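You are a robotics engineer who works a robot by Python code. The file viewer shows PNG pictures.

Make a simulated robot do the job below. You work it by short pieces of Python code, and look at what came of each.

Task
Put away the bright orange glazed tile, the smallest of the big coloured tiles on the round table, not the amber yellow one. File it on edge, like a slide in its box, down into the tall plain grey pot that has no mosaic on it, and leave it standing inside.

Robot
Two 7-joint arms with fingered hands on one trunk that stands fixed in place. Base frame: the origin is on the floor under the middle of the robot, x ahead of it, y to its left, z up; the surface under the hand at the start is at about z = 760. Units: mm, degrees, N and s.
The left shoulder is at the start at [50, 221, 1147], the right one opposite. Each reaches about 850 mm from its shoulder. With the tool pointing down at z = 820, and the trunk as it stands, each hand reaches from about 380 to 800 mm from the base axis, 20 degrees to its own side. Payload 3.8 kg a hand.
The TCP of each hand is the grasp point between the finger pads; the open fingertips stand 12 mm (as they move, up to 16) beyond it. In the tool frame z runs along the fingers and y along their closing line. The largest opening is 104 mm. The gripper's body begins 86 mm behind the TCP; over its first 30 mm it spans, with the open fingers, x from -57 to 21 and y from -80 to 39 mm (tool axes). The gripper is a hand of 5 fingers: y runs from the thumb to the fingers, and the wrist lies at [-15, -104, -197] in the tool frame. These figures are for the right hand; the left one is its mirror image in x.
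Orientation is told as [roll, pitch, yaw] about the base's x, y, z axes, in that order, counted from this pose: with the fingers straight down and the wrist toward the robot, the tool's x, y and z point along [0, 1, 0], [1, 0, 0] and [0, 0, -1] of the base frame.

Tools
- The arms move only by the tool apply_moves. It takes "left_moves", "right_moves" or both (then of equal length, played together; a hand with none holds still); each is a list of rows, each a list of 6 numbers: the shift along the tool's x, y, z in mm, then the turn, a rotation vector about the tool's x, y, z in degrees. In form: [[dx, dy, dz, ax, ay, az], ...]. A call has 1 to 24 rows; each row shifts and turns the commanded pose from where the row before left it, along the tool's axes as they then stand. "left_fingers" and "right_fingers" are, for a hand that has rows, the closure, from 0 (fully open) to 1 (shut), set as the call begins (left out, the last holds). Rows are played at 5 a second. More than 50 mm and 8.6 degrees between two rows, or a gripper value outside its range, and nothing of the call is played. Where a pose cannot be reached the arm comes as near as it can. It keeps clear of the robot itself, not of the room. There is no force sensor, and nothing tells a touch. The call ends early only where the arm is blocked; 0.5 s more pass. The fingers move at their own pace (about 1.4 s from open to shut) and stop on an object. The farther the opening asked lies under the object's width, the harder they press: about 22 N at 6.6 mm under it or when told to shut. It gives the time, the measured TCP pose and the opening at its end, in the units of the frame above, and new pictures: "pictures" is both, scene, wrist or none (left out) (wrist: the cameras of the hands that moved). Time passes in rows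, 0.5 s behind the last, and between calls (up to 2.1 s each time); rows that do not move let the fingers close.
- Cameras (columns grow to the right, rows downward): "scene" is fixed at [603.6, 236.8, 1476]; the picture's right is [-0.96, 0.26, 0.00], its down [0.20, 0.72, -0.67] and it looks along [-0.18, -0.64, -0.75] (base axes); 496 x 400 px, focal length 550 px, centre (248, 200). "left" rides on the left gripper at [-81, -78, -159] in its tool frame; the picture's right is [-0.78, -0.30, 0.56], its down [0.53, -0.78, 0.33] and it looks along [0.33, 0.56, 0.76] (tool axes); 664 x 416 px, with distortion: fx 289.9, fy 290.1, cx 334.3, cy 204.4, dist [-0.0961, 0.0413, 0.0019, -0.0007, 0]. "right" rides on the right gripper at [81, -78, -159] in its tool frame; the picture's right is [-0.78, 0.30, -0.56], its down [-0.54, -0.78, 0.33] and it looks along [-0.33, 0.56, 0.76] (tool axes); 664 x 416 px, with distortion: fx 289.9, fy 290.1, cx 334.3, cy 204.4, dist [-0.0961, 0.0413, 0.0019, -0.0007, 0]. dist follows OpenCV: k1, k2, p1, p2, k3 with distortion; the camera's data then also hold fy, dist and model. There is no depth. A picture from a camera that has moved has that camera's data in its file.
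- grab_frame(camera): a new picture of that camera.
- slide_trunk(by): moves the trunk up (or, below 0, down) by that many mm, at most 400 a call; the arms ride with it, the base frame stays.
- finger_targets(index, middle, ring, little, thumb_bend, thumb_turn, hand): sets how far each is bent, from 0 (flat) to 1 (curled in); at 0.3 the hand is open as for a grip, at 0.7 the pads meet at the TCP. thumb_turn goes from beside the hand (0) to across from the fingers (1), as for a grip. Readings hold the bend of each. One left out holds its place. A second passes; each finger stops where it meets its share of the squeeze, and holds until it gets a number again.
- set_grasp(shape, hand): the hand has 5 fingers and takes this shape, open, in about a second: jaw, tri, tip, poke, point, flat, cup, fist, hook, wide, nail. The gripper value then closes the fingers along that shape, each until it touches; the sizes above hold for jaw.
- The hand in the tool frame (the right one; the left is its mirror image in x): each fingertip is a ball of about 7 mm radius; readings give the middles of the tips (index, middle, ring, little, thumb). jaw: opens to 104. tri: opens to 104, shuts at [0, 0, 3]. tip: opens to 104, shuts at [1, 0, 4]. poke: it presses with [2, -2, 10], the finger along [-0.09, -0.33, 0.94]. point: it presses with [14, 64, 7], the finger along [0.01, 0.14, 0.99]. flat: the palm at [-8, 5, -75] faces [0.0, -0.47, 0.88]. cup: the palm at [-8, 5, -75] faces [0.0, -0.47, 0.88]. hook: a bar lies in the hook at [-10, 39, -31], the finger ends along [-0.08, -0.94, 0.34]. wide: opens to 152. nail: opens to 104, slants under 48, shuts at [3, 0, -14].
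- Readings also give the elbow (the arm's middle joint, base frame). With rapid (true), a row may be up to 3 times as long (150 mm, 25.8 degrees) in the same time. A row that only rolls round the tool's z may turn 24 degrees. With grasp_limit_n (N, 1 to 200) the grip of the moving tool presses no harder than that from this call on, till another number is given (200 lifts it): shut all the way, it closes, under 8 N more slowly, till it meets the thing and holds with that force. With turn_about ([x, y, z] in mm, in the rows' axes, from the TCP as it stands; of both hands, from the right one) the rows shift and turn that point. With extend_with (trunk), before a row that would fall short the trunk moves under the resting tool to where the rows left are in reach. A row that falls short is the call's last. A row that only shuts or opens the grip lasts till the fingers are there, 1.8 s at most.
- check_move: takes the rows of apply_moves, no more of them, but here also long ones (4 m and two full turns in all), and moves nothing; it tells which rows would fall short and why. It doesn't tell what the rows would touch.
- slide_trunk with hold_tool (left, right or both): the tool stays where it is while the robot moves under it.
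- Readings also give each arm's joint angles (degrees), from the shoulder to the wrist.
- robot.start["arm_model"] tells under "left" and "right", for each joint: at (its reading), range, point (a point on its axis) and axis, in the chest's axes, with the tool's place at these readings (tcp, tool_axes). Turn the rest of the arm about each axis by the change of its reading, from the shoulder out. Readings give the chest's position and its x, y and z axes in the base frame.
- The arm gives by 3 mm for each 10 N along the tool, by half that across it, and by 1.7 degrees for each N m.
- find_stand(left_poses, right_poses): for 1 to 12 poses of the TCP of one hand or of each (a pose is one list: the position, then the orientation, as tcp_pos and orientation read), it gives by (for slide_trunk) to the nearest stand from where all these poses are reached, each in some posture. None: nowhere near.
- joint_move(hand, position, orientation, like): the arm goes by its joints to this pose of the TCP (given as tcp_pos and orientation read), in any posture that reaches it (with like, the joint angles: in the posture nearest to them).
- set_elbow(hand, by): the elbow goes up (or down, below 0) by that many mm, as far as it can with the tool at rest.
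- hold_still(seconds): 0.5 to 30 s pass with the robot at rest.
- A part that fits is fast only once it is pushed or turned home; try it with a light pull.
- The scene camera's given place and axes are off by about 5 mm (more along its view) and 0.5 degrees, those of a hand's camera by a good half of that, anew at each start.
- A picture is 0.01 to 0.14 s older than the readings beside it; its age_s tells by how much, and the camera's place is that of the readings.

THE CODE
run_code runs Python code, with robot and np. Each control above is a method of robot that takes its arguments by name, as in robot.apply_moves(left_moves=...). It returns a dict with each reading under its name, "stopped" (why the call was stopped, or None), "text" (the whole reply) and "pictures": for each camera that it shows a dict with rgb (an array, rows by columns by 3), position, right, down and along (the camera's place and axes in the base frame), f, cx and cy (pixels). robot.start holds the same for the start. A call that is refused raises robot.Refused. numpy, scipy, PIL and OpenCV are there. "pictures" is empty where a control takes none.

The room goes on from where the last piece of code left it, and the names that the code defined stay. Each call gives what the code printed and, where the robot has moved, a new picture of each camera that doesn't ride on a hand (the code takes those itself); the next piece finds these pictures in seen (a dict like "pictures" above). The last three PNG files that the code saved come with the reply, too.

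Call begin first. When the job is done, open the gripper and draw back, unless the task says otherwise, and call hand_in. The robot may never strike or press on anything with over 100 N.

Request:
begin()

```text
The code runs in /workdir/runs/start0.
time_s: 0.0
left_tcp_pos: [476.8, -26.5, 1055.9]
left_orientation: [-0.1, 0.0, 0.0]
left_width: 103.4
left_shape: jaw
left_bend: [0.3, 0.3, 0.3, 0.3, 0.3, 0.97]
left_fingertips: [[-6.4, 57.2, 2.3], [10.9, 58.6, 3.7], [27.6, 60.4, -0.4], [43.1, 57.4, -18.9], [0.1, -59.2, 1.8]]
left_joint angles: [99.9, 21.6, -73.8, 108.3, -120.7, 101.0, -101.1]
left_elbow: [334.3, 300.7, 1165.7]
right_tcp_pos: [434.6, -407.9, 1028.6]
right_orientation: [0.0, 0.0, 0.0]
right_width: 103.7
right_shape: jaw
right_bend: [0.3, 0.3, 0.3, 0.3, 0.3, 0.97]
right_fingertips: [[6.2, 57.8, 3.0], [-10.7, 59.2, 4.8], [-28.0, 59.0, -0.1], [-42.9, 57.3, -18.7], [-0.2, -58.8, 2.0]]
right_joint angles: [43.2, 114.4, -31.8, 121.9, -83.8, 49.4, -157.1]
right_elbow: [8.1, -494.8, 1249.0]
trunk travel left (down, up): [-225.0, 231.0]
chest position: [10.7, -0.5, 1152.2]
chest axes: [[0.99, 0.0, -0.141], [0.0, 1.0, 0.0001], [0.141, -0.0001, 0.99]]
at 0 s; pictures: scene
```

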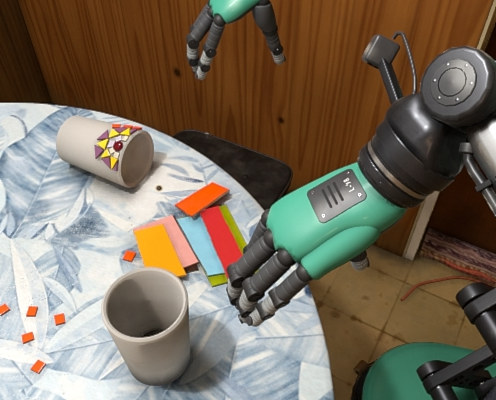

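```python
from PIL import Image
import cv2, json
print(robot.start.keys())
def save(p,name,s=2):
    im=Image.fromarray(p['rgb']); im=im.resize((int(im.width*s),int(im.height*s)),Image.LANCZOS); im.save(name)
P={}
for c in ['scene','left','right']:
    r=robot.grab_frame(camera=c)
    p=r['pictures'][c]; P[c]=p
    print(c,{k:v for k,v in p.items() if k!='rgb'})
    save(p,c+'.png',2.5 if c=='scene' else 2)
print(robot.start['arm_model'])
```

```text
dict_keys(['stopped', 'text', 'time_s', 'left_tcp_pos', 'left_orientation', 'left_width', 'left_shape', 'left_bend', 'left_fingertips', 'left_joint angles', 'left_elbow', 'right_tcp_pos', 'right_orientation', 'right_width', 'right_shape', 'right_bend', 'right_fingertips', 'right_joint angles', 'right_elbow', 'trunk travel left (down, up)', 'chest position', 'chest axes', 'pictures', 'arm_model'])
scene {'position': array([ 603.6,  236.8, 1476. ]), 'right': array([-0.9644,  0.2645,  0.    ]), 'down': array([ 0.1974,  0.7198, -0.6655]), 'along': array([-0.176 , -0.6418, -0.7464]), 'f': 549.5, 'cx': 248.0, 'cy': 200.0, 'age_s': 0.103}
left {'position': array([ 399.3, -107.9, 1218. ]), 'right': array([-0.2949, -0.7772, -0.5558]), 'down': array([-0.7773,  0.5334, -0.3335]), 'along': array([ 0.5556,  0.3337, -0.7614]), 'f': 289.9, 'cx': 334.3, 'cy': 204.4, 'fy': 290.1, 'dist': array([-0.0961,  0.0413,  0.0019, -0.0007,  0.    ]), 'model': 'radial', 'age_s': 0.028}
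right {'position': array([ 357.5, -327.3, 1188.4]), 'right': array([ 0.2966, -0.7768,  0.5555]), 'down': array([-0.7773, -0.5343, -0.3322]), 'along': array([ 0.5548, -0.3332, -0.7623]), 'f': 289.9, 'cx': 334.3, 'cy': 204.4, 'fy': 290.1, 'dist': array([-0.0961,  0.0413,  0.0019, -0.0007,  0.    ]), 'model': 'radial', 'age_s': 0.021}
{'left': {'at': [99.89, 21.64, -73.83, 108.33, -120.71, 100.99, -101.06], 'range': [[-66.0, 170.0], [-23.0, 147.0], [-147.0, 147.0], [2.0, 144.0], [-164.0, 164.0], [-115.0, 115.0], [-172.0, 172.0]], 'point': [[39.7, 152.2, 0.2], [39.7, 221.2, 0.2], [119.9, 253.5, 14.2], [316.0, 302.5, 56.8], [344.3, 203.5, 92.6], [343.8, -11.4, 152.3], [382.8, -11.4, 113.5]], 'axis': [[0.0, -1.0, 0.0001], [-0.172, 0.0001, 0.9851], [-0.9156, -0.3688, -0.1599], [0.2664, -0.259, -0.9284], [0.0022, 0.9634, -0.2681], [0.6927, 0.1919, 0.6953], [-0.7085, 0.0001, 0.7058]], 'slides': [False, False, False, False, False, False, False], 'tcp': [475.0, -26.4, -28.2], 'tool_axes': [[0.0, 1.0, -0.0002], [0.99, 0.0, 0.1411], [0.1411, -0.0002, -0.99]]}, 'right': {'at': [43.16, 114.44, -31.81, 121.92, -83.77, 49.44, -157.08], 'range': [[-66.0, 170.0], [-23.0, 147.0], [-147.0, 147.0], [2.0, 144.0], [-164.0, 164.0], [-115.0, 115.0], [-172.0, 172.0]], 'point': [[39.7, -152.0, 0.2], [39.7, -221.0, 0.3], [14.9, -300.7, 26.7], [-14.9, -493.3, 95.2], [93.0, -488.5, 110.3], [305.8, -422.4, 118.5], [344.8, -422.4, 79.7]], 'axis': [[0.0, -1.0, 0.0001], [-0.7293, -0.0001, -0.6842], [-0.2832, -0.9103, 0.3019], [-0.1449, 0.3517, 0.9248], [0.9544, 0.2962, 0.0369], [-0.2751, 0.9209, -0.276], [0.7085, 0.0001, -0.7057]], 'slides': [False, False, False, False, False, False, False], 'tcp': [437.0, -407.4, -62.0], 'tool_axes': [[-0.0003, 1.0, -0.0001], [0.99, 0.0003, 0.1411], [0.1411, -0.0001, -0.99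]]}}
at 0 s; pictures: scene.png, left.png, right.png
```

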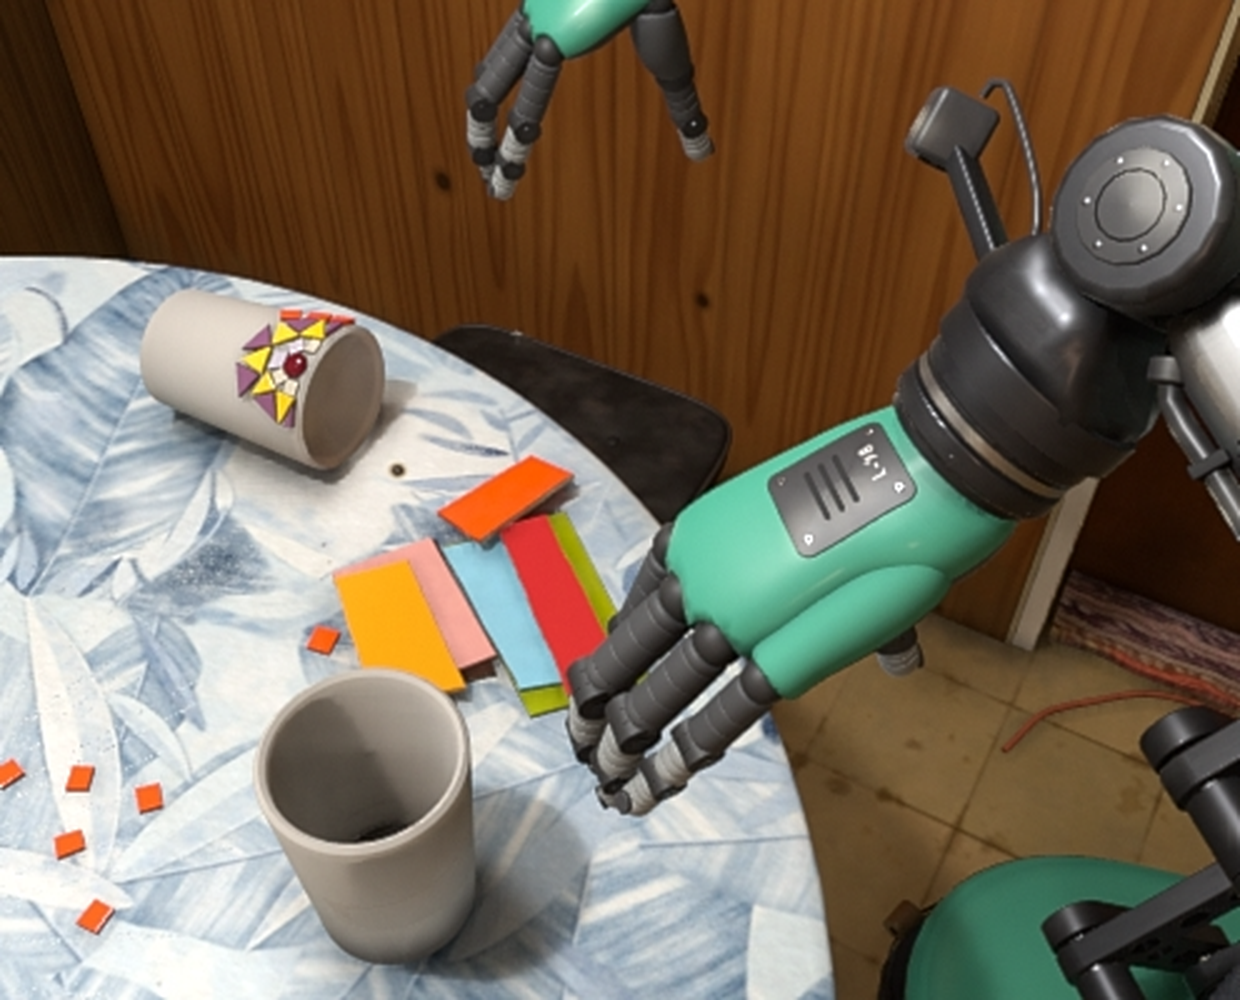

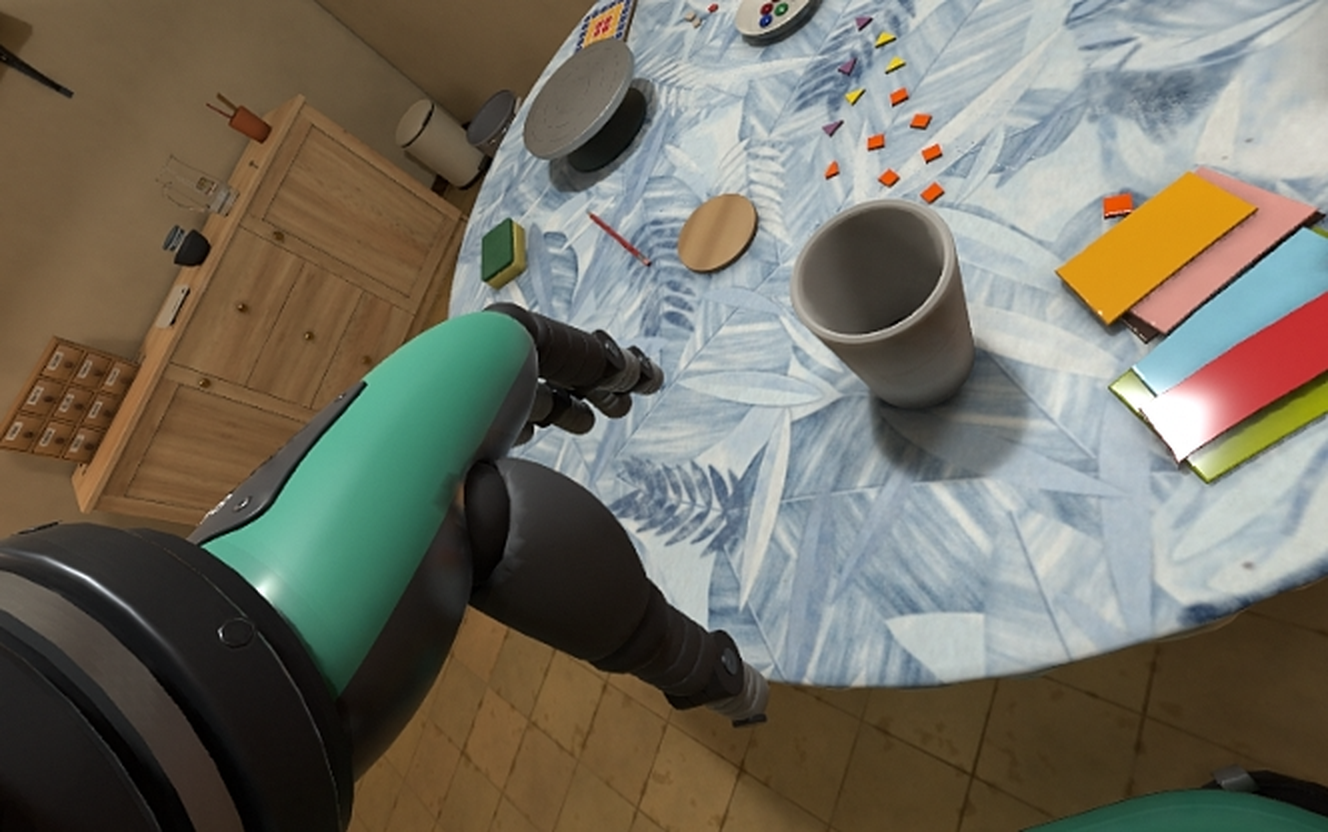

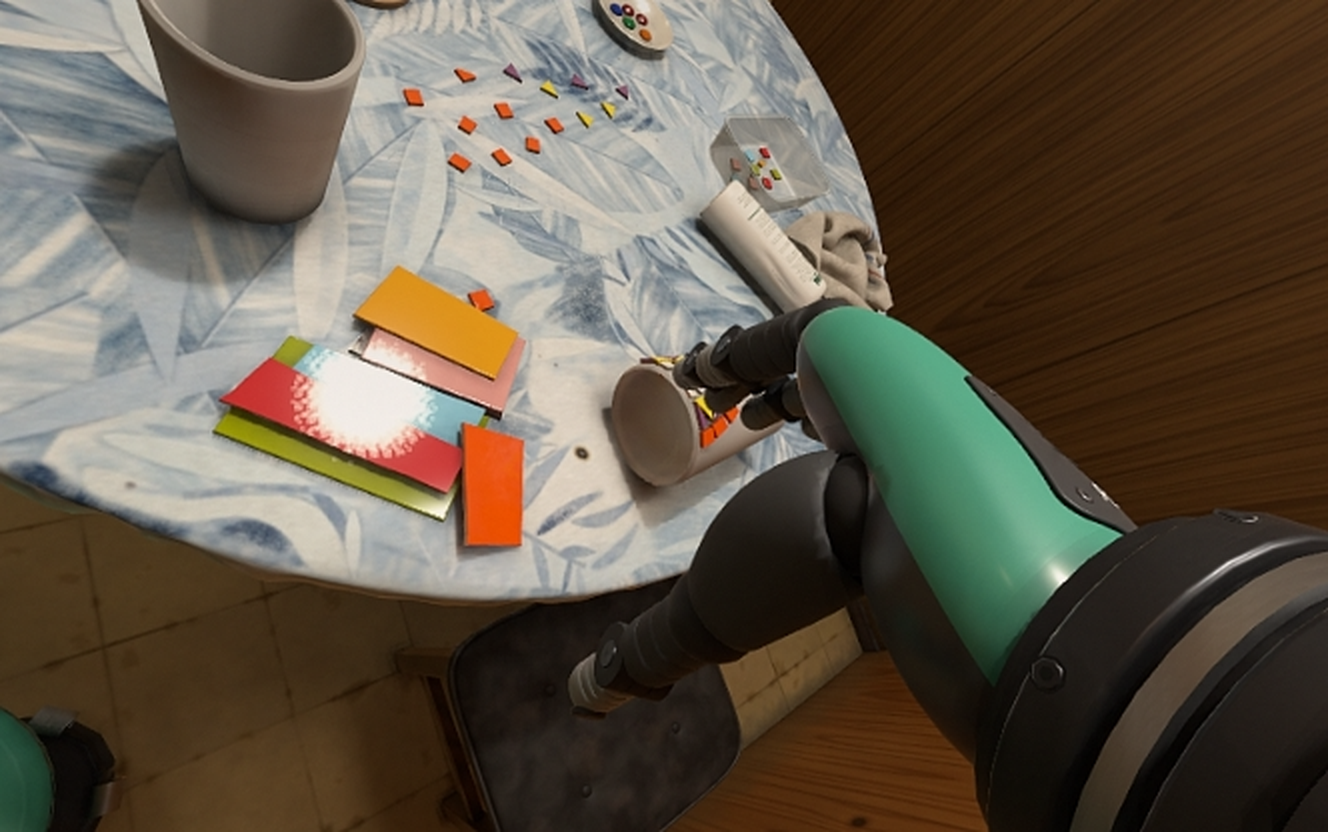

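```python
def ray(p,u,v):
    if 'dist' in p:
        K=np.array([[p['f'],0,p['cx']],[0,p['fy'],p['cy']],[0,0,1.]])
        xy=cv2.undistortPointsIter(np.array([[[u,v]]],float),K,np.array(p['dist']),None,None,(3,50,1e-9))[0,0]
    else:
        xy=((u-p['cx'])/p['f'],(v-p['cy'])/p['f'])
    d=np.array(p['along'])+xy[0]*np.array(p['right'])+xy[1]*np.array(p['down'])
    return np.array(p['position']),d/np.linalg.norm(d)
def onz(p,u,v,z):
    o,d=ray(p,u,v); return o+d*(z-o[2])/d[2]
def proj(p,X):
    X=np.atleast_2d(np.array(X,float))-p['position']
    c=np.stack([X@p['right'],X@p['down'],X@p['along']],1)
    x=c[:,0]/c[:,2]; y=c[:,1]/c[:,2]
    if 'dist' in p:
        k1,k2,p1,p2,k3=p['dist']; r2=x*x+y*y
        f=1+k1*r2+k2*r2**2+k3*r2**3
        xd=x*f+2*p1*x*y+p2*(r2+2*x*x); yd=y*f+p1*(r2+2*y*y)+2*p2*x*y
        return np.stack([p['f']*xd+p['cx'],p['fy']*yd+p['cy']],1)
    return np.stack([p['f']*x+p['cx'],p['f']*y+p['cy']],1)
def tri(obs):
    A=np.zeros((3,3));b=np.zeros(3);R=[]
    for p,u,v in obs:
        o,d=ray(p,u,v);M=np.eye(3)-np.outer(d,d);A+=M;b+=M@o;R.append((o,M))
    X=np.linalg.solve(A,b)
    return X,[round(float(np.linalg.norm(M@(X-o))),1) for o,M in R]
from PIL import ImageDraw
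def crop(p,box,name,s=8,pts=None,grid=10):
    x0,y0,x1,y1=box
    im=Image.fromarray(p['rgb']).crop(box).resize(((x1-x0)*s,(y1-y0)*s),Image.BICUBIC)
    d=ImageDraw.Draw(im)
    if grid:
        for x in range((x0//grid+1)*grid,x1,grid):
            d.line([((x-x0+.5)*s,0),((x-x0+.5)*s,8)],fill=(0,255,0)); d.text(((x-x0+.5)*s+2,8),str(x),fill=(0,255,0))
        for y in range((y0//grid+1)*grid,y1,grid):
            d.line([(0,(y-y0+.5)*s),(8,(y-y0+.5)*s)],fill=(0,255,0)); d.text((10,(y-y0+.5)*s-5),str(y),fill=(0,255,0))
    if pts is not None:
        for u,v in proj(p,pts):
            a,b=(u-x0+.5)*s,(v-y0+.5)*s
            d.ellipse([a-2,b-2,a+2,b+2],fill=(0,255,255))
    im.save(name)
crop(P['scene'],(150,165,260,245),'a.png',10)
crop(P['right'],(190,180,300,290),'b.png',9)
np.set_printoptions(precision=1,suppress=True)
for (a,b) in [((533/2.5,457/2.5),(522/2,545/2)),((573/2.5,474/2.5),(465/2,545/2)),((481/2.5,541/2.5),(463/2,423/2)),((439/2.5,513/2.5),(523/2,440/2))]:
    print(tri([(P['scene'],a[0]-.5,a[1]-.5),(P['right'],b[0]-.5,b[1]-.5)]))
print(tri([(P['scene'],397/2.5-.5,470/2.5-.5),(P['right'],582/2-.5,453/2-.5)]))
print(tri([(P['scene'],323/2.5-.5,639/2.5-.5),(P['right'],482/2-.5,299/2-.5),(P['left'],1118/2-.5,205/2-.5)]))
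```

```text
(array([ 485.5, -439.7,  758.3]), [1.6, 1.6])
(array([ 463.5, -399.8,  774.2]), [0.4, 0.4])
(array([ 538.7, -354.5,  778.1]), [0.8, 0.8])
(array([ 560.3, -402.6,  760.3]), [1.2, 1.2])
(array([ 581.2, -453.6,  756.5]), [0.4, 0.4])
(array([ 651. , -315.2,  763. ]), [1.9, 0.4, 1.7])
at 0 s; pictures: a.png, b.png
```

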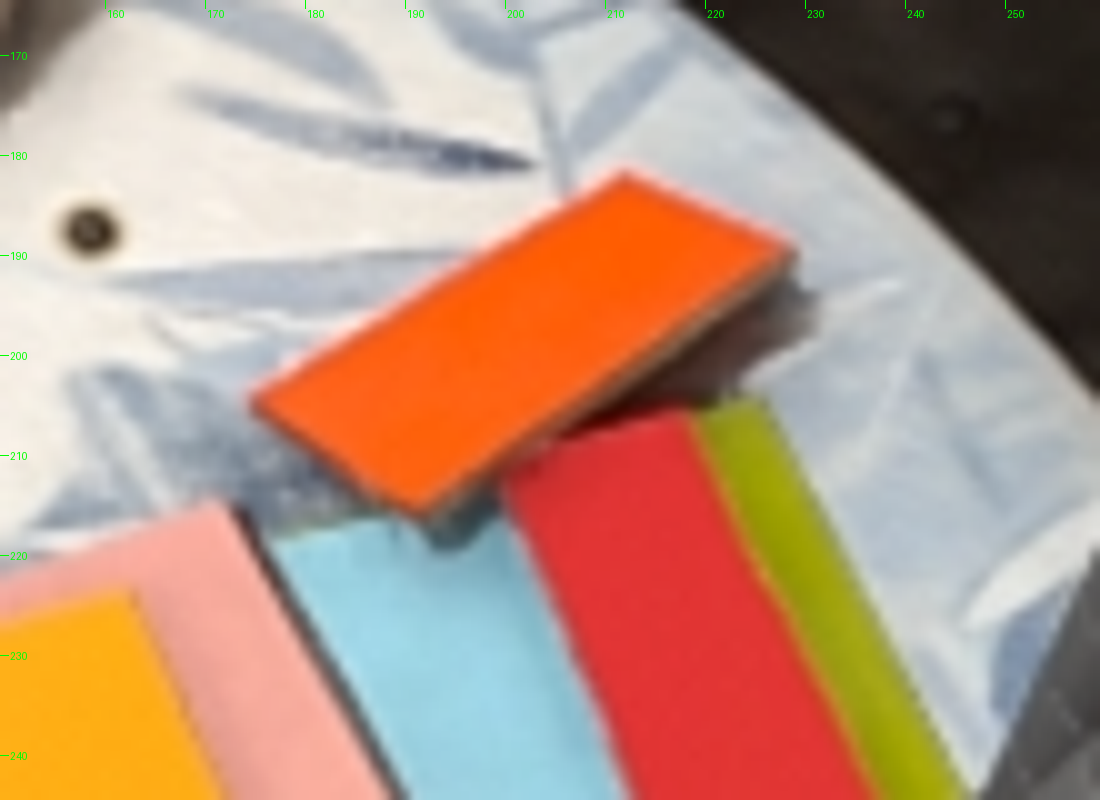

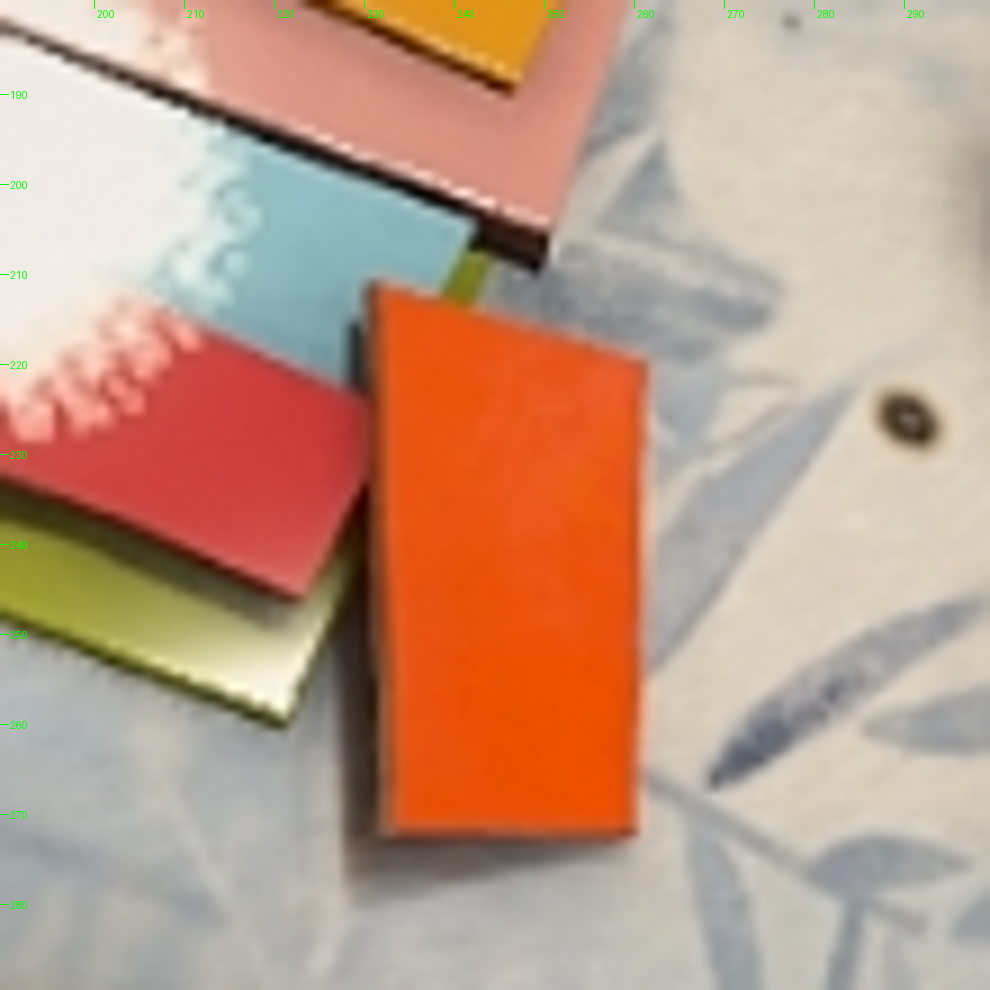

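```python
crop(P['scene'],(90,255,210,395),'a.png',7)
crop(P['left'],(385,85,505,215),'b.png',8)
crop(P['right'],(60,0,200,125),'c.png',8)
```

```text
at 0 s; pictures: a.png, b.png, c.png
```

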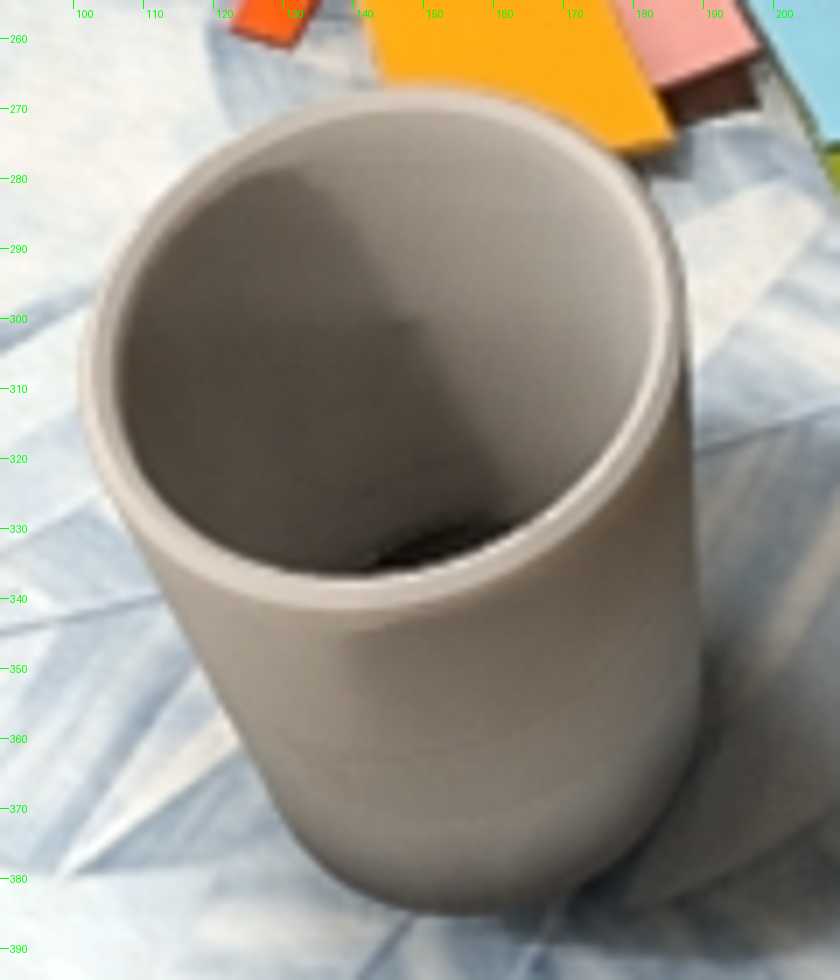

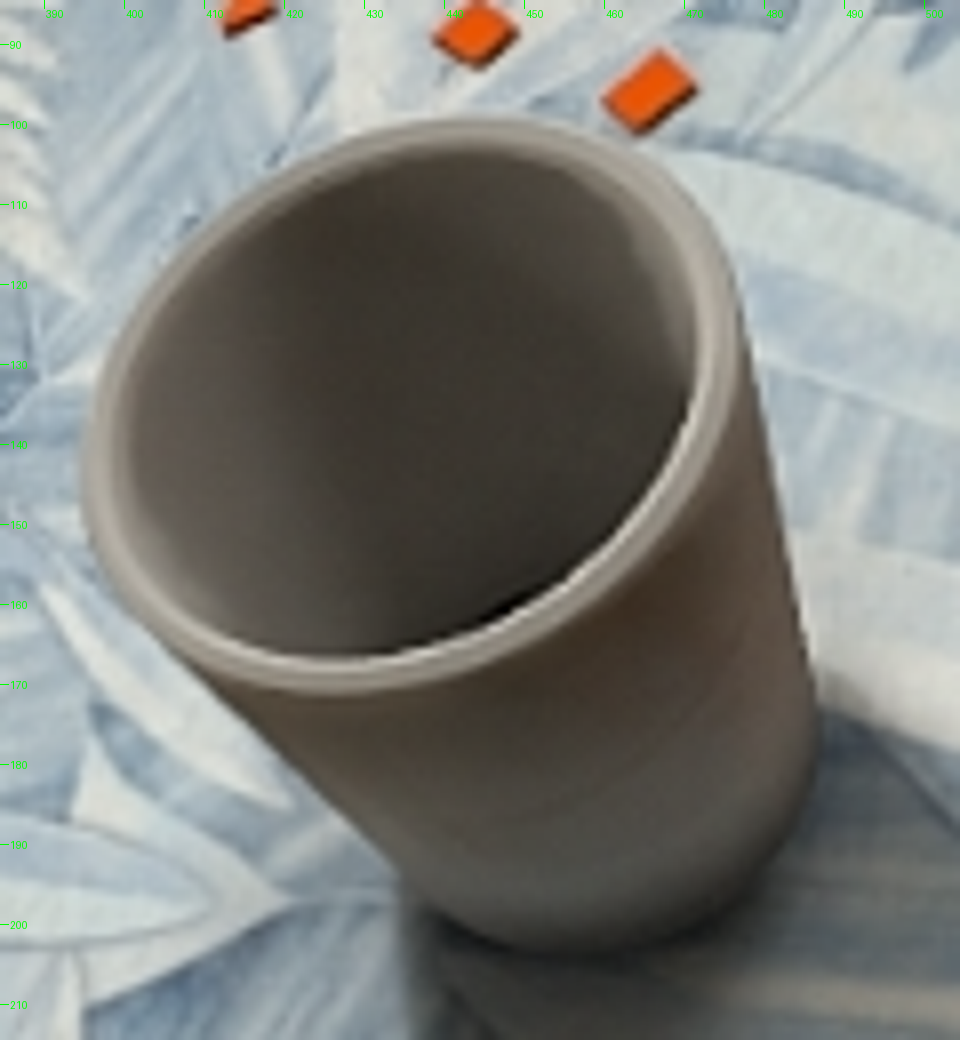

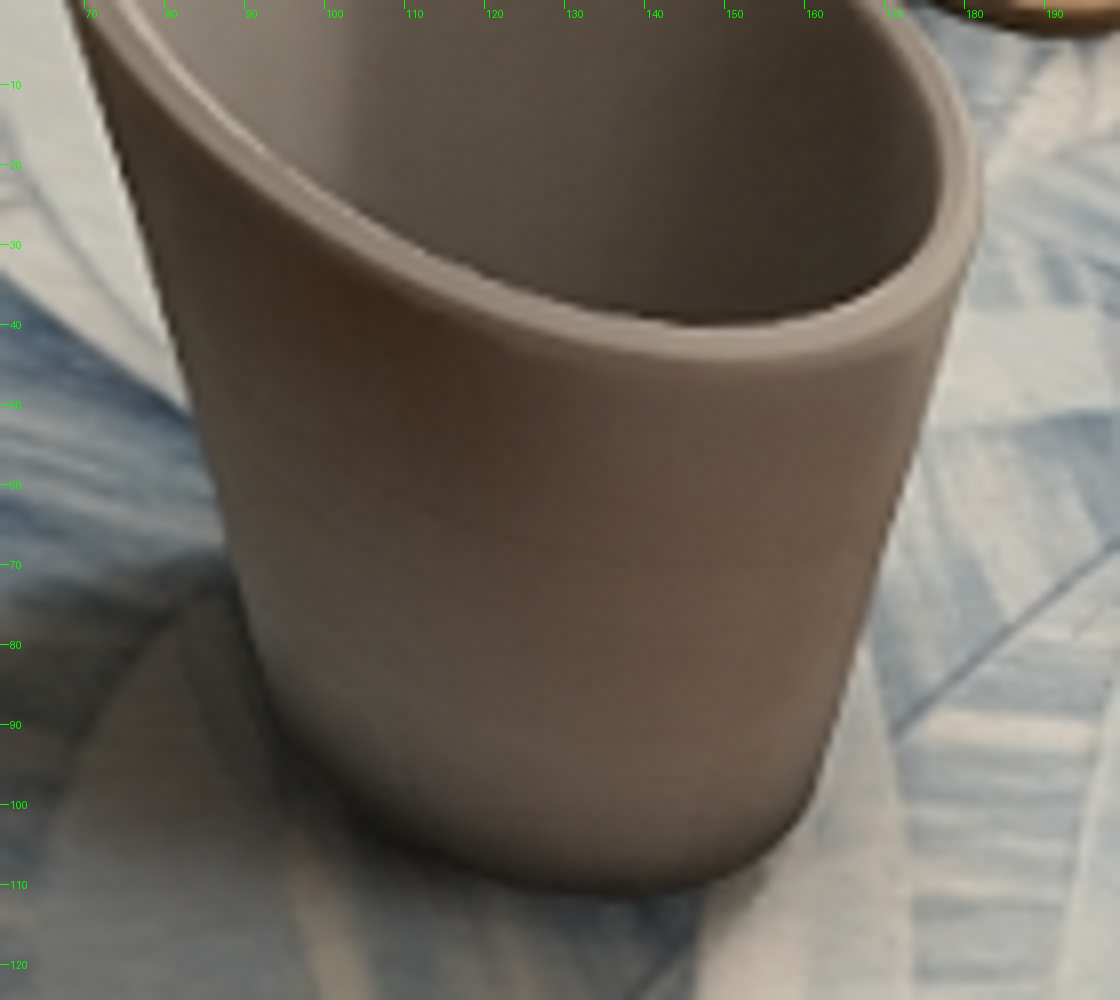

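```python
from scipy.optimize import least_squares
def uncrop(pts,box,s): return [(x/s+box[0]-.5,y/s+box[1]-.5) for x,y in pts]
obs=[(P['scene'],uncrop([(114,380),(150,255),(250,160),(420,110),(580,160),(655,300),(620,430),(500,538),(340,576),(180,520)],(90,255),7)),
(P['left'],uncrop([(128,440),(180,310),(300,195),(470,150),(620,190),(700,340),(650,485),(520,605),(330,657),(180,590)],(385,85),8)),
(P['right'],uncrop([(135,0),(260,140),(450,265),(720,326),(880,283),(942,180),(862,0)],(60,0),8))]
def res(q):
    r=[]
    for p,pts in obs:
        for u,v in pts:
            X=onz(p,u,v,q[2]); r.append(np.hypot(X[0]-q[0],X[1]-q[1])-q[3])
    return r
s=least_squares(res,[600,-100,900,45]);print(s.x,np.round(s.fun,1))
for p,pts in obs:
    Xs=np.array([onz(p,u,v,s.x[2]) for u,v in pts])
    s2=least_squares(lambda q:np.hypot(Xs[:,0]-q[0],Xs[:,1]-q[1])-q[2],[600,-100,45]);print(s2.x)
for p,pts in [(P['scene'],uncrop([(290,830),(350,888),(460,913),(580,885),(680,790)],(90,255),7)),(P['left'],uncrop([(420,905),(560,955),(720,915),(810,780)],(385,85),8)),(P['right'],uncrop([(290,750),(420,850),(620,900),(760,865)],(60,0),8))]:
    Xs=np.array([onz(p,u,v,762) for u,v in pts]);print(np.hypot(Xs[:,0]-s.x[0],Xs[:,1]-s.x[1]))
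```

```text
[ 632.6 -132.7  902.    45.9] [-1.2 -1.9 -2.2 -0.9  0.7  1.6  1.7  1.2  0.8  0.2 -1.1 -0.9  1.   0.6
  0.8  0.4 -0.7 -1.  -0.4 -1.4 -0.3 -1.1 -0.2  0.1  0.4  1.4  2.5]
[ 631.3 -131.3   45.9]
[ 633.  -133.6   45.6]
[ 634.1 -132.5   46.7]
[43.1 43.8 43.8 45.1 45.8]
[45.8 44.1 45.  43.3]
[44.3 42.8 43.6 44.6]
at 0 s; pictures: none, as the robot has not moved
```

```python
from scipy.spatial.transform import Rotation as Rot
R0=np.array([[0,1,0],[1,0,0],[0,0,-1.]]).T
def RofO(o): return Rot.from_euler('xyz',o,degrees=True).as_matrix()@R0
def OofR(R): return Rot.from_matrix(R@R0.T).as_euler('xyz',degrees=True)
S=dict(robot.start)
def upd(r):
    for k,v in r.items():
        if k!='pictures': S[k]=v
    if r.get('stopped'): print('STOPPED',r['stopped'])
    return r
def pose(h): return np.array(S[h+'_tcp_pos'],float),RofO(S[h+'_orientation'])
def rows_to(p0,Ra,p1,Rb,step=30,astep=7,n=None):
    p1=np.array(p1,float)
    rv=Rot.from_matrix(Ra.T@Rb).as_rotvec()
    if n is None: n=max(1,int(np.ceil(max(np.linalg.norm(p1-p0)/step,np.degrees(np.linalg.norm(rv))/astep))))
    rows=[];R=Ra.copy();dR=Rot.from_rotvec(rv/n).as_matrix()
    for i in range(n):
        rows.append([float(x) for x in list(R.T@(p1-p0)/n)+list(np.degrees(rv/n))]);R=R@dR
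    return rows
def show(h):
    print(h,'t',S['time_s'],'pos',S[h+'_tcp_pos'],'ori',S[h+'_orientation'],'w',S[h+'_width'],'J',S[h+'_joint angles'],'elb',S[h+'_elbow'])
def goto(h,p=None,R=None,step=30,astep=7,fingers=None,quiet=False,**kw):
    p0,Ra=pose(h)
    if p is None:p=p0
    if R is None:R=Ra
    rows=rows_to(p0,Ra,p,R,step,astep)
    for i in range(0,len(rows),24):
        a={h+'_moves':rows[i:i+24]}
        if fingers is not None:a[h+'_fingers']=fingers
        r=upd(robot.apply_moves(**a,**kw))
        if r['stopped']:break
    if not quiet: show(h)
    return r
def chk(h,p,R):
    p0,Ra=pose(h)
    rows=rows_to(p0,Ra,p,R,n=12)
    r=robot.check_move(**{h+'_moves':rows});print(r['text']);return r
def grip(h,c,n=1,**kw):
    r=upd(robot.apply_moves(**{h+'_moves':[[0]*6]*n,h+'_fingers':c},**kw))
    print(h,'w',S[h+'_width'],'bend',S[h+'_bend'],'tips',S[h+'_fingertips']);return r
def cam(c):
    r=robot.grab_frame(camera=c);return r['pictures'][c]
r=upd(robot.set_grasp(shape='tip',hand='left'));print(r['text'])
grip('left',1.0)
p=cam('scene');save(p,'a.png',2.5)
p=cam('left');save(p,'b.png',2)
```

```text
time_s: 0.9
left_tcp_pos: [476.8, -26.5, 1056.0]
left_orientation: [-0.1, 0.0, 0.0]
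left_width: 102.9
left_shape: tip
left_bend: [0.31, 0.9, 0.92, 0.92, 0.3, 0.97]
left_fingertips: [[-1.1, 58.4, 3.7], [9.3, -3.5, -41.9], [24.8, -8.2, -49.9], [36.5, -9.0, -56.9], [0.1, -59.2, 1.8]]
left_joint angles: [99.9, 21.6, -73.8, 108.3, -120.7, 101.0, -101.0]
left_elbow: [334.3, 300.7, 1165.7]
right_tcp_pos: [434.6, -407.9, 1028.7]
right_orientation: [0.0, 0.0, 0.0]
right_width: 103.7
right_shape: jaw
right_bend: [0.3, 0.3, 0.3, 0.3, 0.3, 0.97]
right_fingertips: [[6.2, 57.8, 3.0], [-10.7, 59.2, 4.8], [-28.0, 59.0, -0.1], [-42.9, 57.3, -18.7], [-0.2, -58.8, 2.0]]
right_joint angles: [43.2, 114.4, -31.8, 121.9, -83.8, 49.4, -157.1]
right_elbow: [8.1, -494.8, 1249.0]
trunk travel left (down, up): [-225.0, 231.0]
chest position: [10.6, -0.5, 1152.2]
chest axes: [[0.99, 0.0, -0.141], [0.0, 1.0, 0.0001], [0.141, -0.0001, 0.99]]
left w 0.0 bend [0.7, 0.93, 0.95, 0.96, 0.7, 1.0] tips [[-1.6, 5.1, 4.5], [8.8, -4.1, -46.4], [25.8, -6.5, -54.9], [36.3, -8.3, -61.6], [-0.2, -9.2, 3.9]]
at 5 s; pictures: scene, a.png, b.png
```

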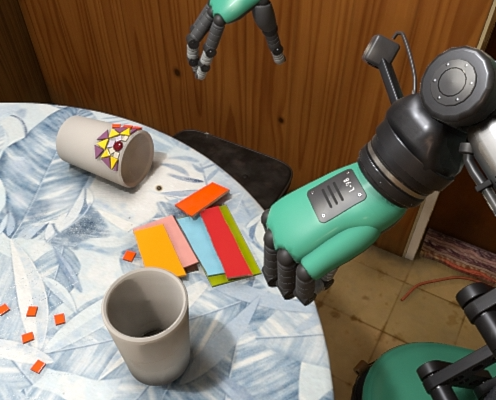

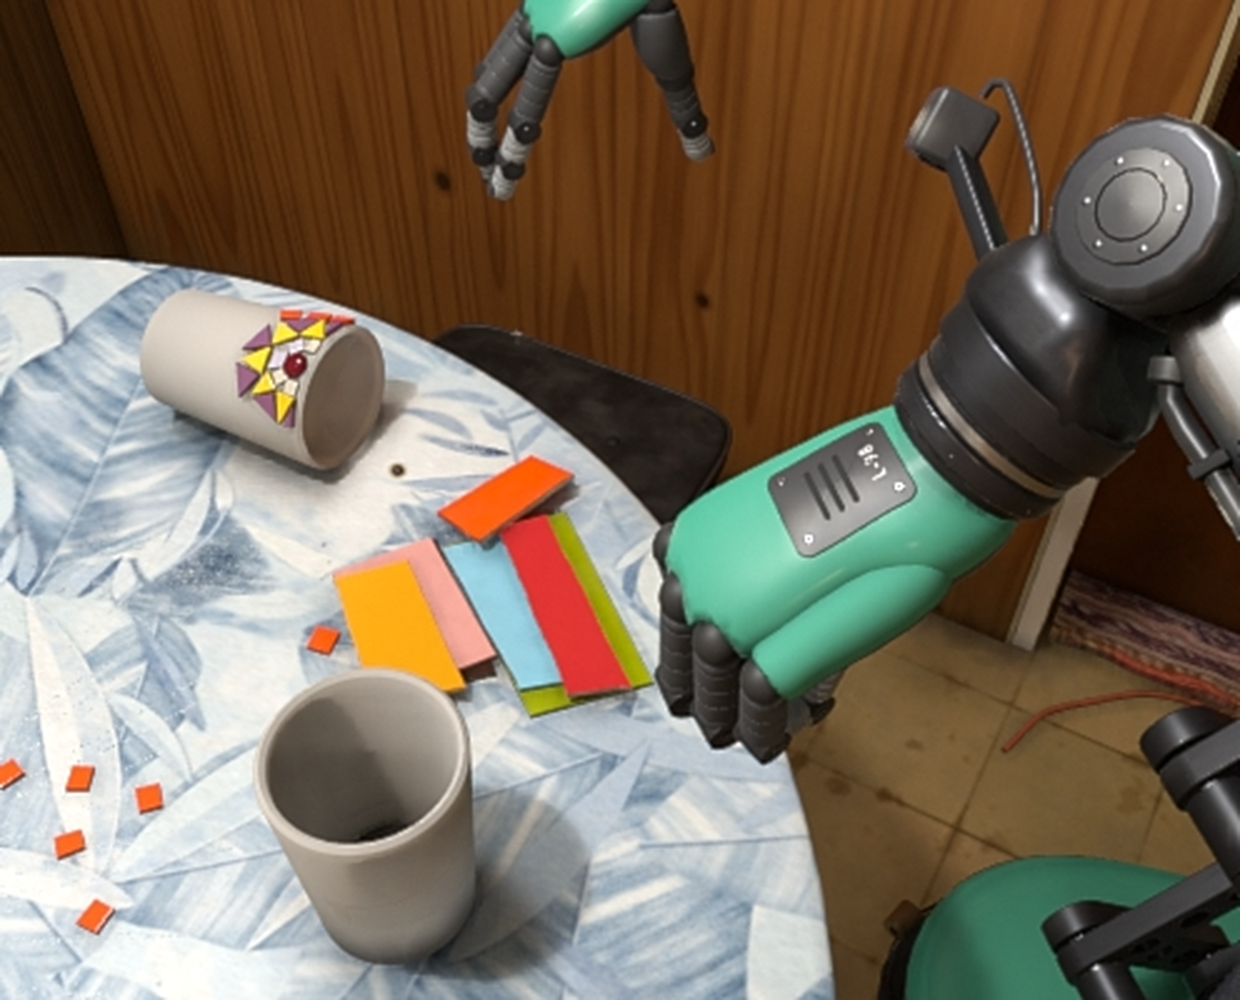

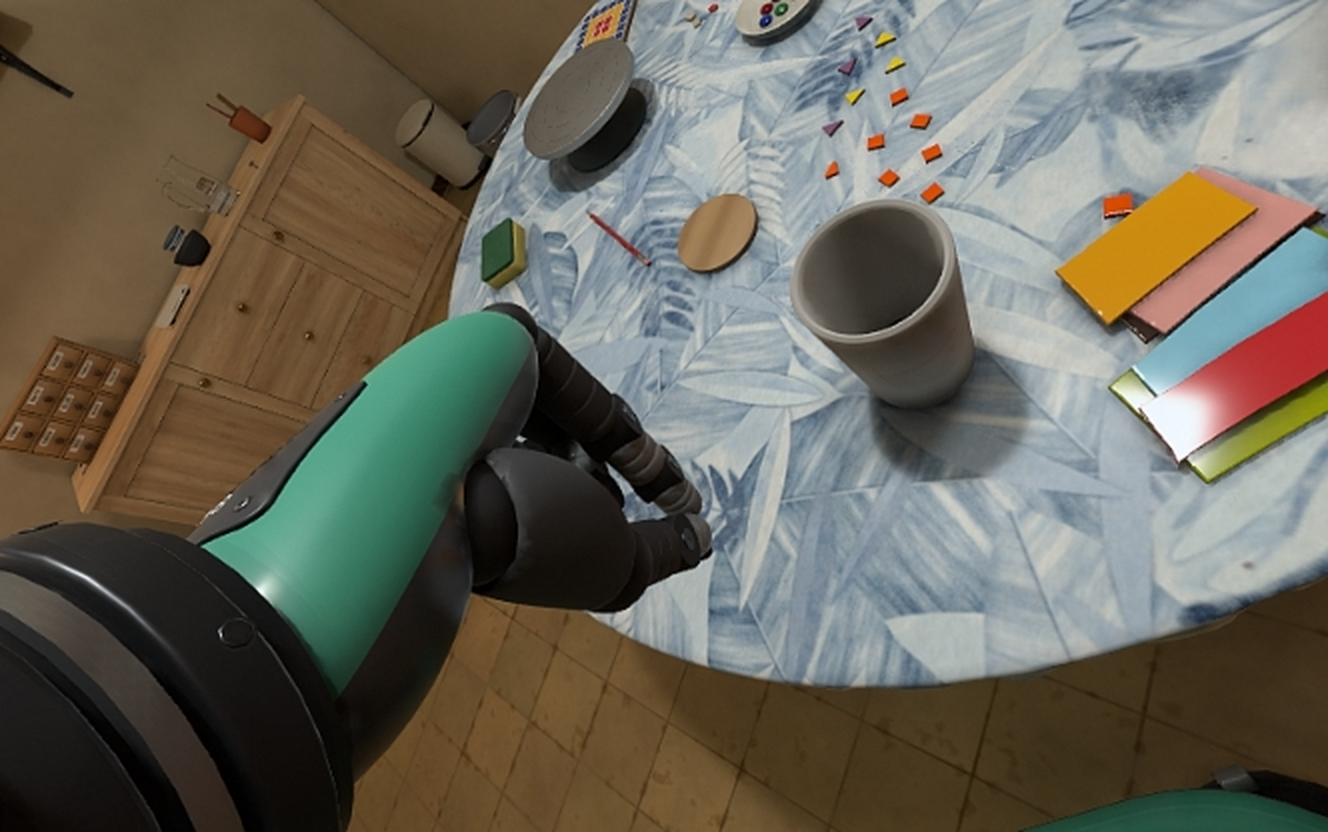

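```python
for yaw in [-61,119,29]:
    print('right',yaw);chk('right',[500,-410,770],RofO([0,0,yaw]))
for yaw in [0,-30,-60,-90]:
    print('left',yaw);chk('left',[633,-133,850],RofO([0,0,yaw]))
```

```text
right -61
every row is in reach
right fingertips at the last pose, as now bent (base frame): [[534.0, -457.0, 768.0], [519.0, -466.0, 767.0], [504.0, -475.0, 771.0], [490.0, -480.0, 790.0], [472.0, -358.0, 769.0]]
right 119
right hand would fall short: row 2, 3, 4, 5, 6, 7, 8, 9, 10, 11, 12 (row 2: joint 7 at its end (1 is at the shoulder); short by 21.0 mm and 9.0 degrees; another posture of the arm reaches the last pose; with extend_with the robot looks for a place from which the rows are in reach)
right fingertips at the last pose, as now bent (base frame): [[467.0, -362.0, 768.0], [481.0, -353.0, 767.0], [496.0, -344.0, 771.0], [510.0, -339.0, 790.0], [529.0, -461.0, 769.0]]
right 29
right hand would fall short: row 6, 7, 8, 9, 10, 11, 12 (row 6: joint 7 at its end (1 is at the shoulder); short by 11.0 mm and 2.0 degrees; another posture of the arm reaches the last pose; with extend_with the robot looks for a place from which the rows are in reach)
right fingertips at the last pose, as now bent (base frame): [[548.0, -376.0, 768.0], [557.0, -391.0, 767.0], [566.0, -405.0, 771.0], [571.0, -420.0, 790.0], [449.0, -438.0, 769.0]]
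left 0
every row is in reach
left fingertips at the last pose, as now bent (base frame): [[638.0, -135.0, 847.0], [629.0, -124.0, 898.0], [626.0, -108.0, 906.0], [625.0, -97.0, 913.0], [625.0, -133.0, 847.0]]
left -30
every row is in reach
left fingertips at the last pose, as now bent (base frame): [[637.0, -137.0, 847.0], [635.0, -123.0, 898.0], [640.0, -108.0, 906.0], [645.0, -98.0, 913.0], [627.0, -129.0, 847.0]]
left -60
left hand would fall short: row 11, 12 (row 11: joint 7 at its end (1 is at the shoulder); short by 23.0 mm and 5.0 degrees; another posture of the arm reaches the last pose; with extend_with the robot looks for a place from which the rows are in reach)
left fingertips at the last pose, as now bent (base frame): [[634.0, -138.0, 847.0], [639.0, -125.0, 898.0], [652.0, -114.0, 906.0], [661.0, -108.0, 913.0], [630.0, -126.0, 847.0]]
left -90
left hand would fall short: row 8, 9, 10, 11, 12 (row 8: joint 7 at its end (1 is at the shoulder); short by 16.0 mm and 5.0 degrees; the last pose is in reach with the trunk moved by -100.0 mm; with extend_with the robot looks for a place from which the rows are in reach)
left fingertips at the last pose, as now bent (base frame): [[632.0, -138.0, 847.0], [643.0, -129.0, 898.0], [659.0, -126.0, 906.0], [670.0, -125.0, 913.0], [634.0, -125.0, 847.0]]
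at 5 s; pictures: scene
```

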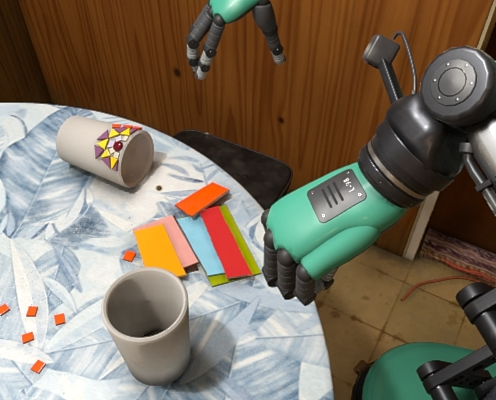

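```python
V=[]
goto('right',[440,-450,890],RofO([0,0,0]));V.append(cam('right'));save(V[-1],'a.png',2)
goto('right',[470,-470,890],RofO([0,0,-30]));V.append(cam('right'));save(V[-1],'b.png',2)
goto('right',[480,-440,890],RofO([0,0,-61]));V.append(cam('right'));save(V[-1],'c.png',2)
```

```text
right t 6.5 pos [439.2, -448.1, 890.4] ori [0.0, 0.0, 0.0] w 103.5 J [35.1, 108.5, -47.8, 116.3, -98.8, 30.3, -155.6] elb [32.1, -504.2, 1222.6]
right t 7.9 pos [471.1, -472.5, 890.3] ori [0.2, -0.1, -30.3] w 103.5 J [34.8, 96.3, -39.9, 113.6, -124.2, 55.3, -114.7] elb [67.3, -511.9, 1170.3]
right t 9.4 pos [480.7, -437.6, 891.2] ori [-0.1, 0.0, -60.8] w 103.5 J [40.8, 75.0, -36.5, 112.7, -139.8, 92.9, -90.0] elb [122.4, -498.0, 1084.6]
at 9 s; pictures: scene, a.png, b.png, c.png
```

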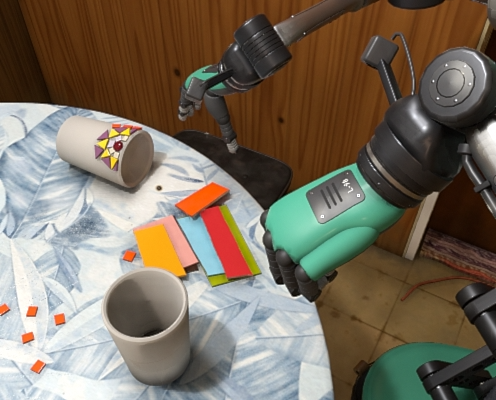

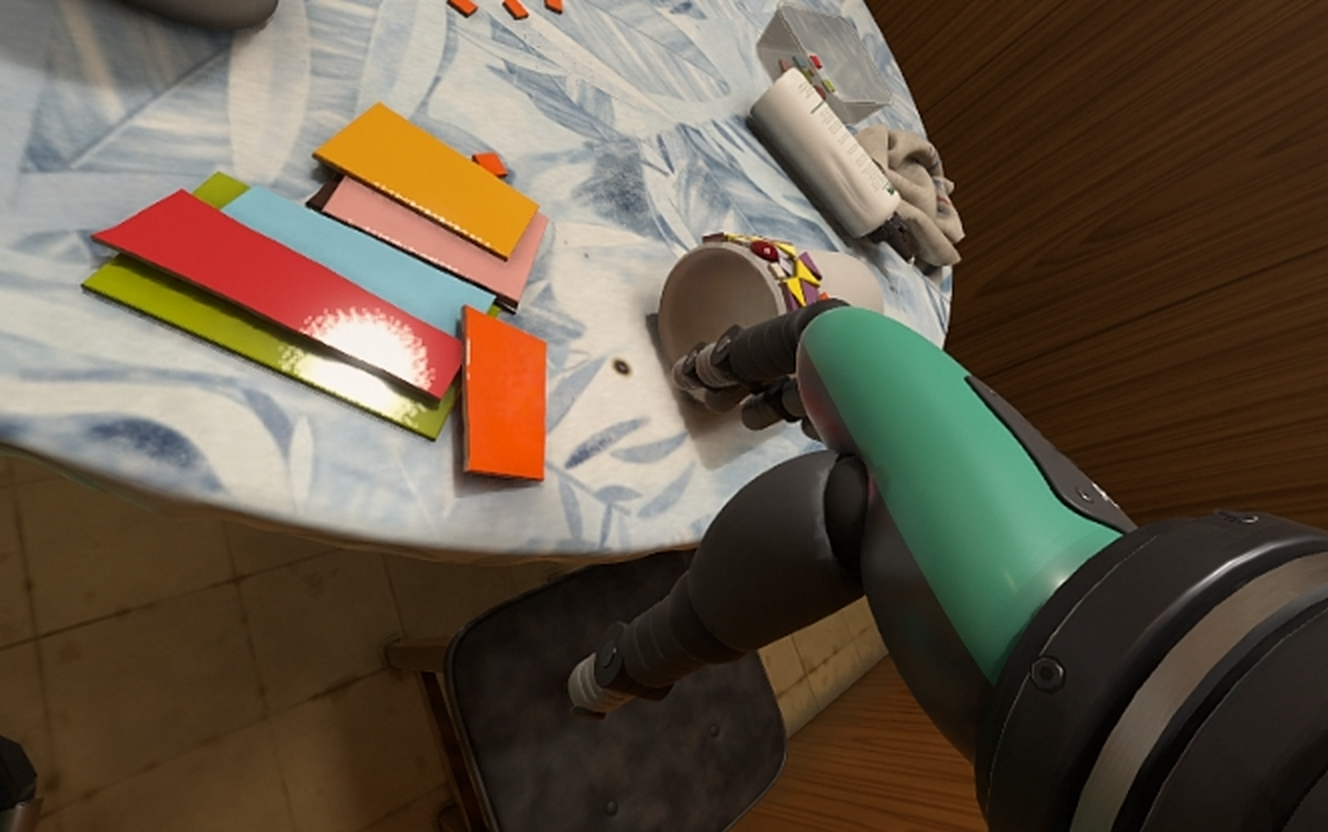

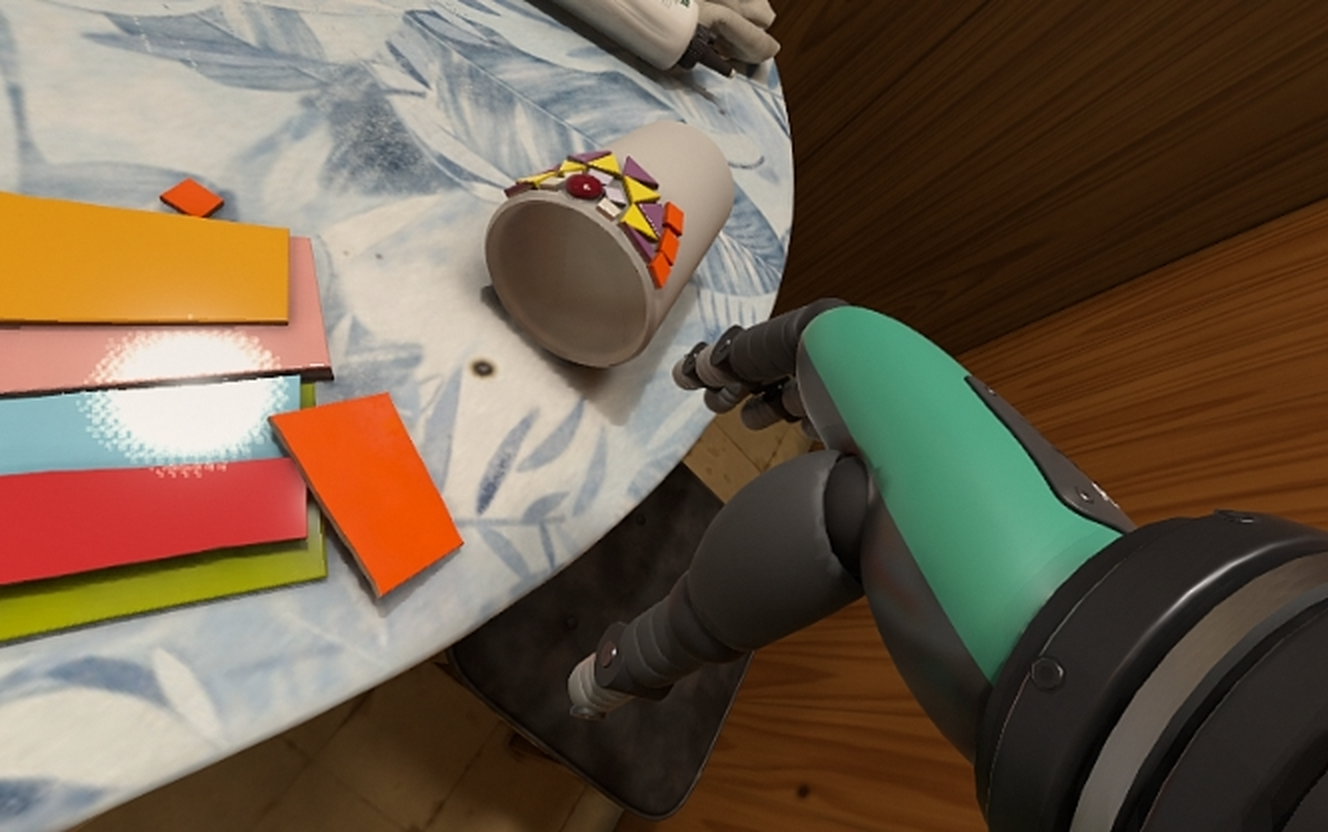

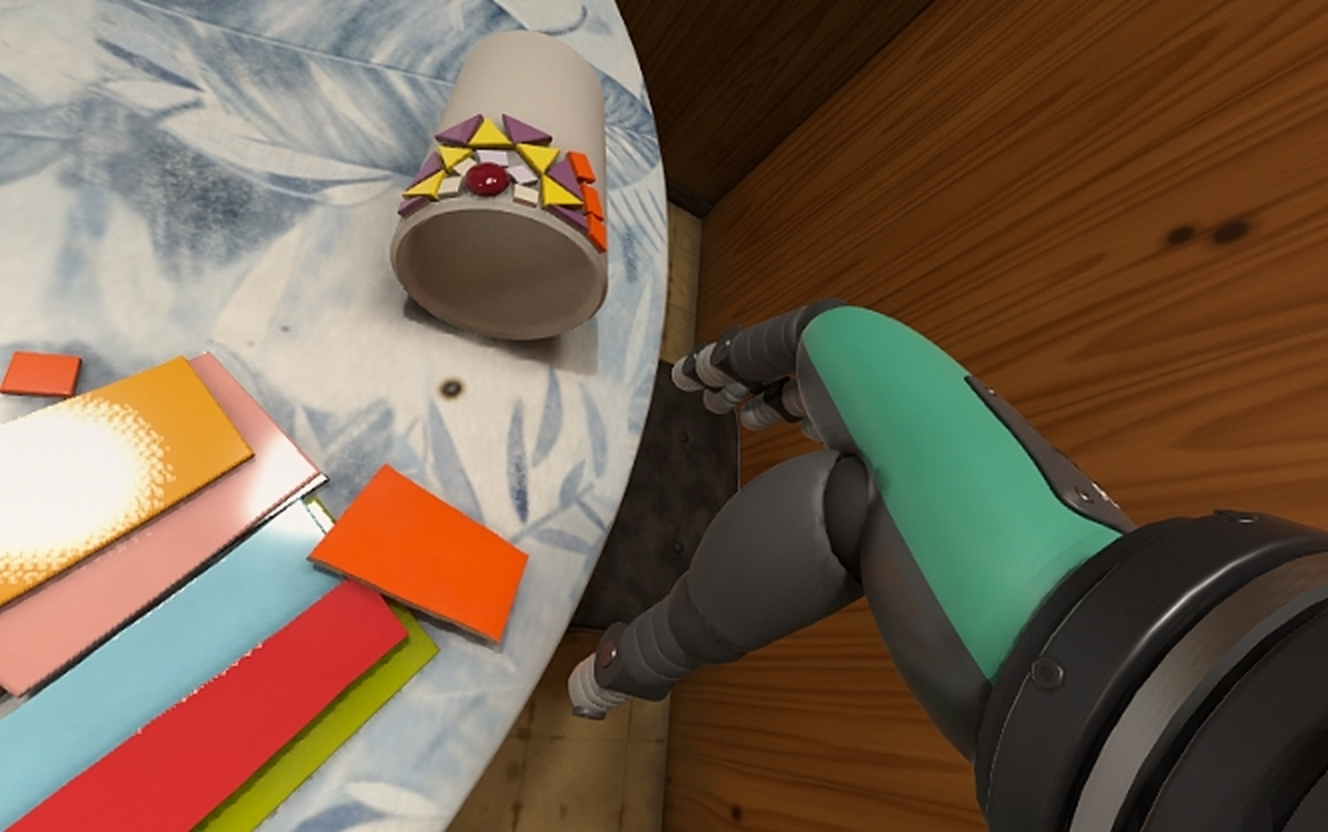

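```python
crop(V[0],(205,140,305,255),'a.png',9)
crop(V[1],(125,185,245,310),'b.png',8)
crop(V[2],(145,220,275,335),'c.png',8)
```

```text
at 9 s; pictures: a.png, b.png, c.png
```

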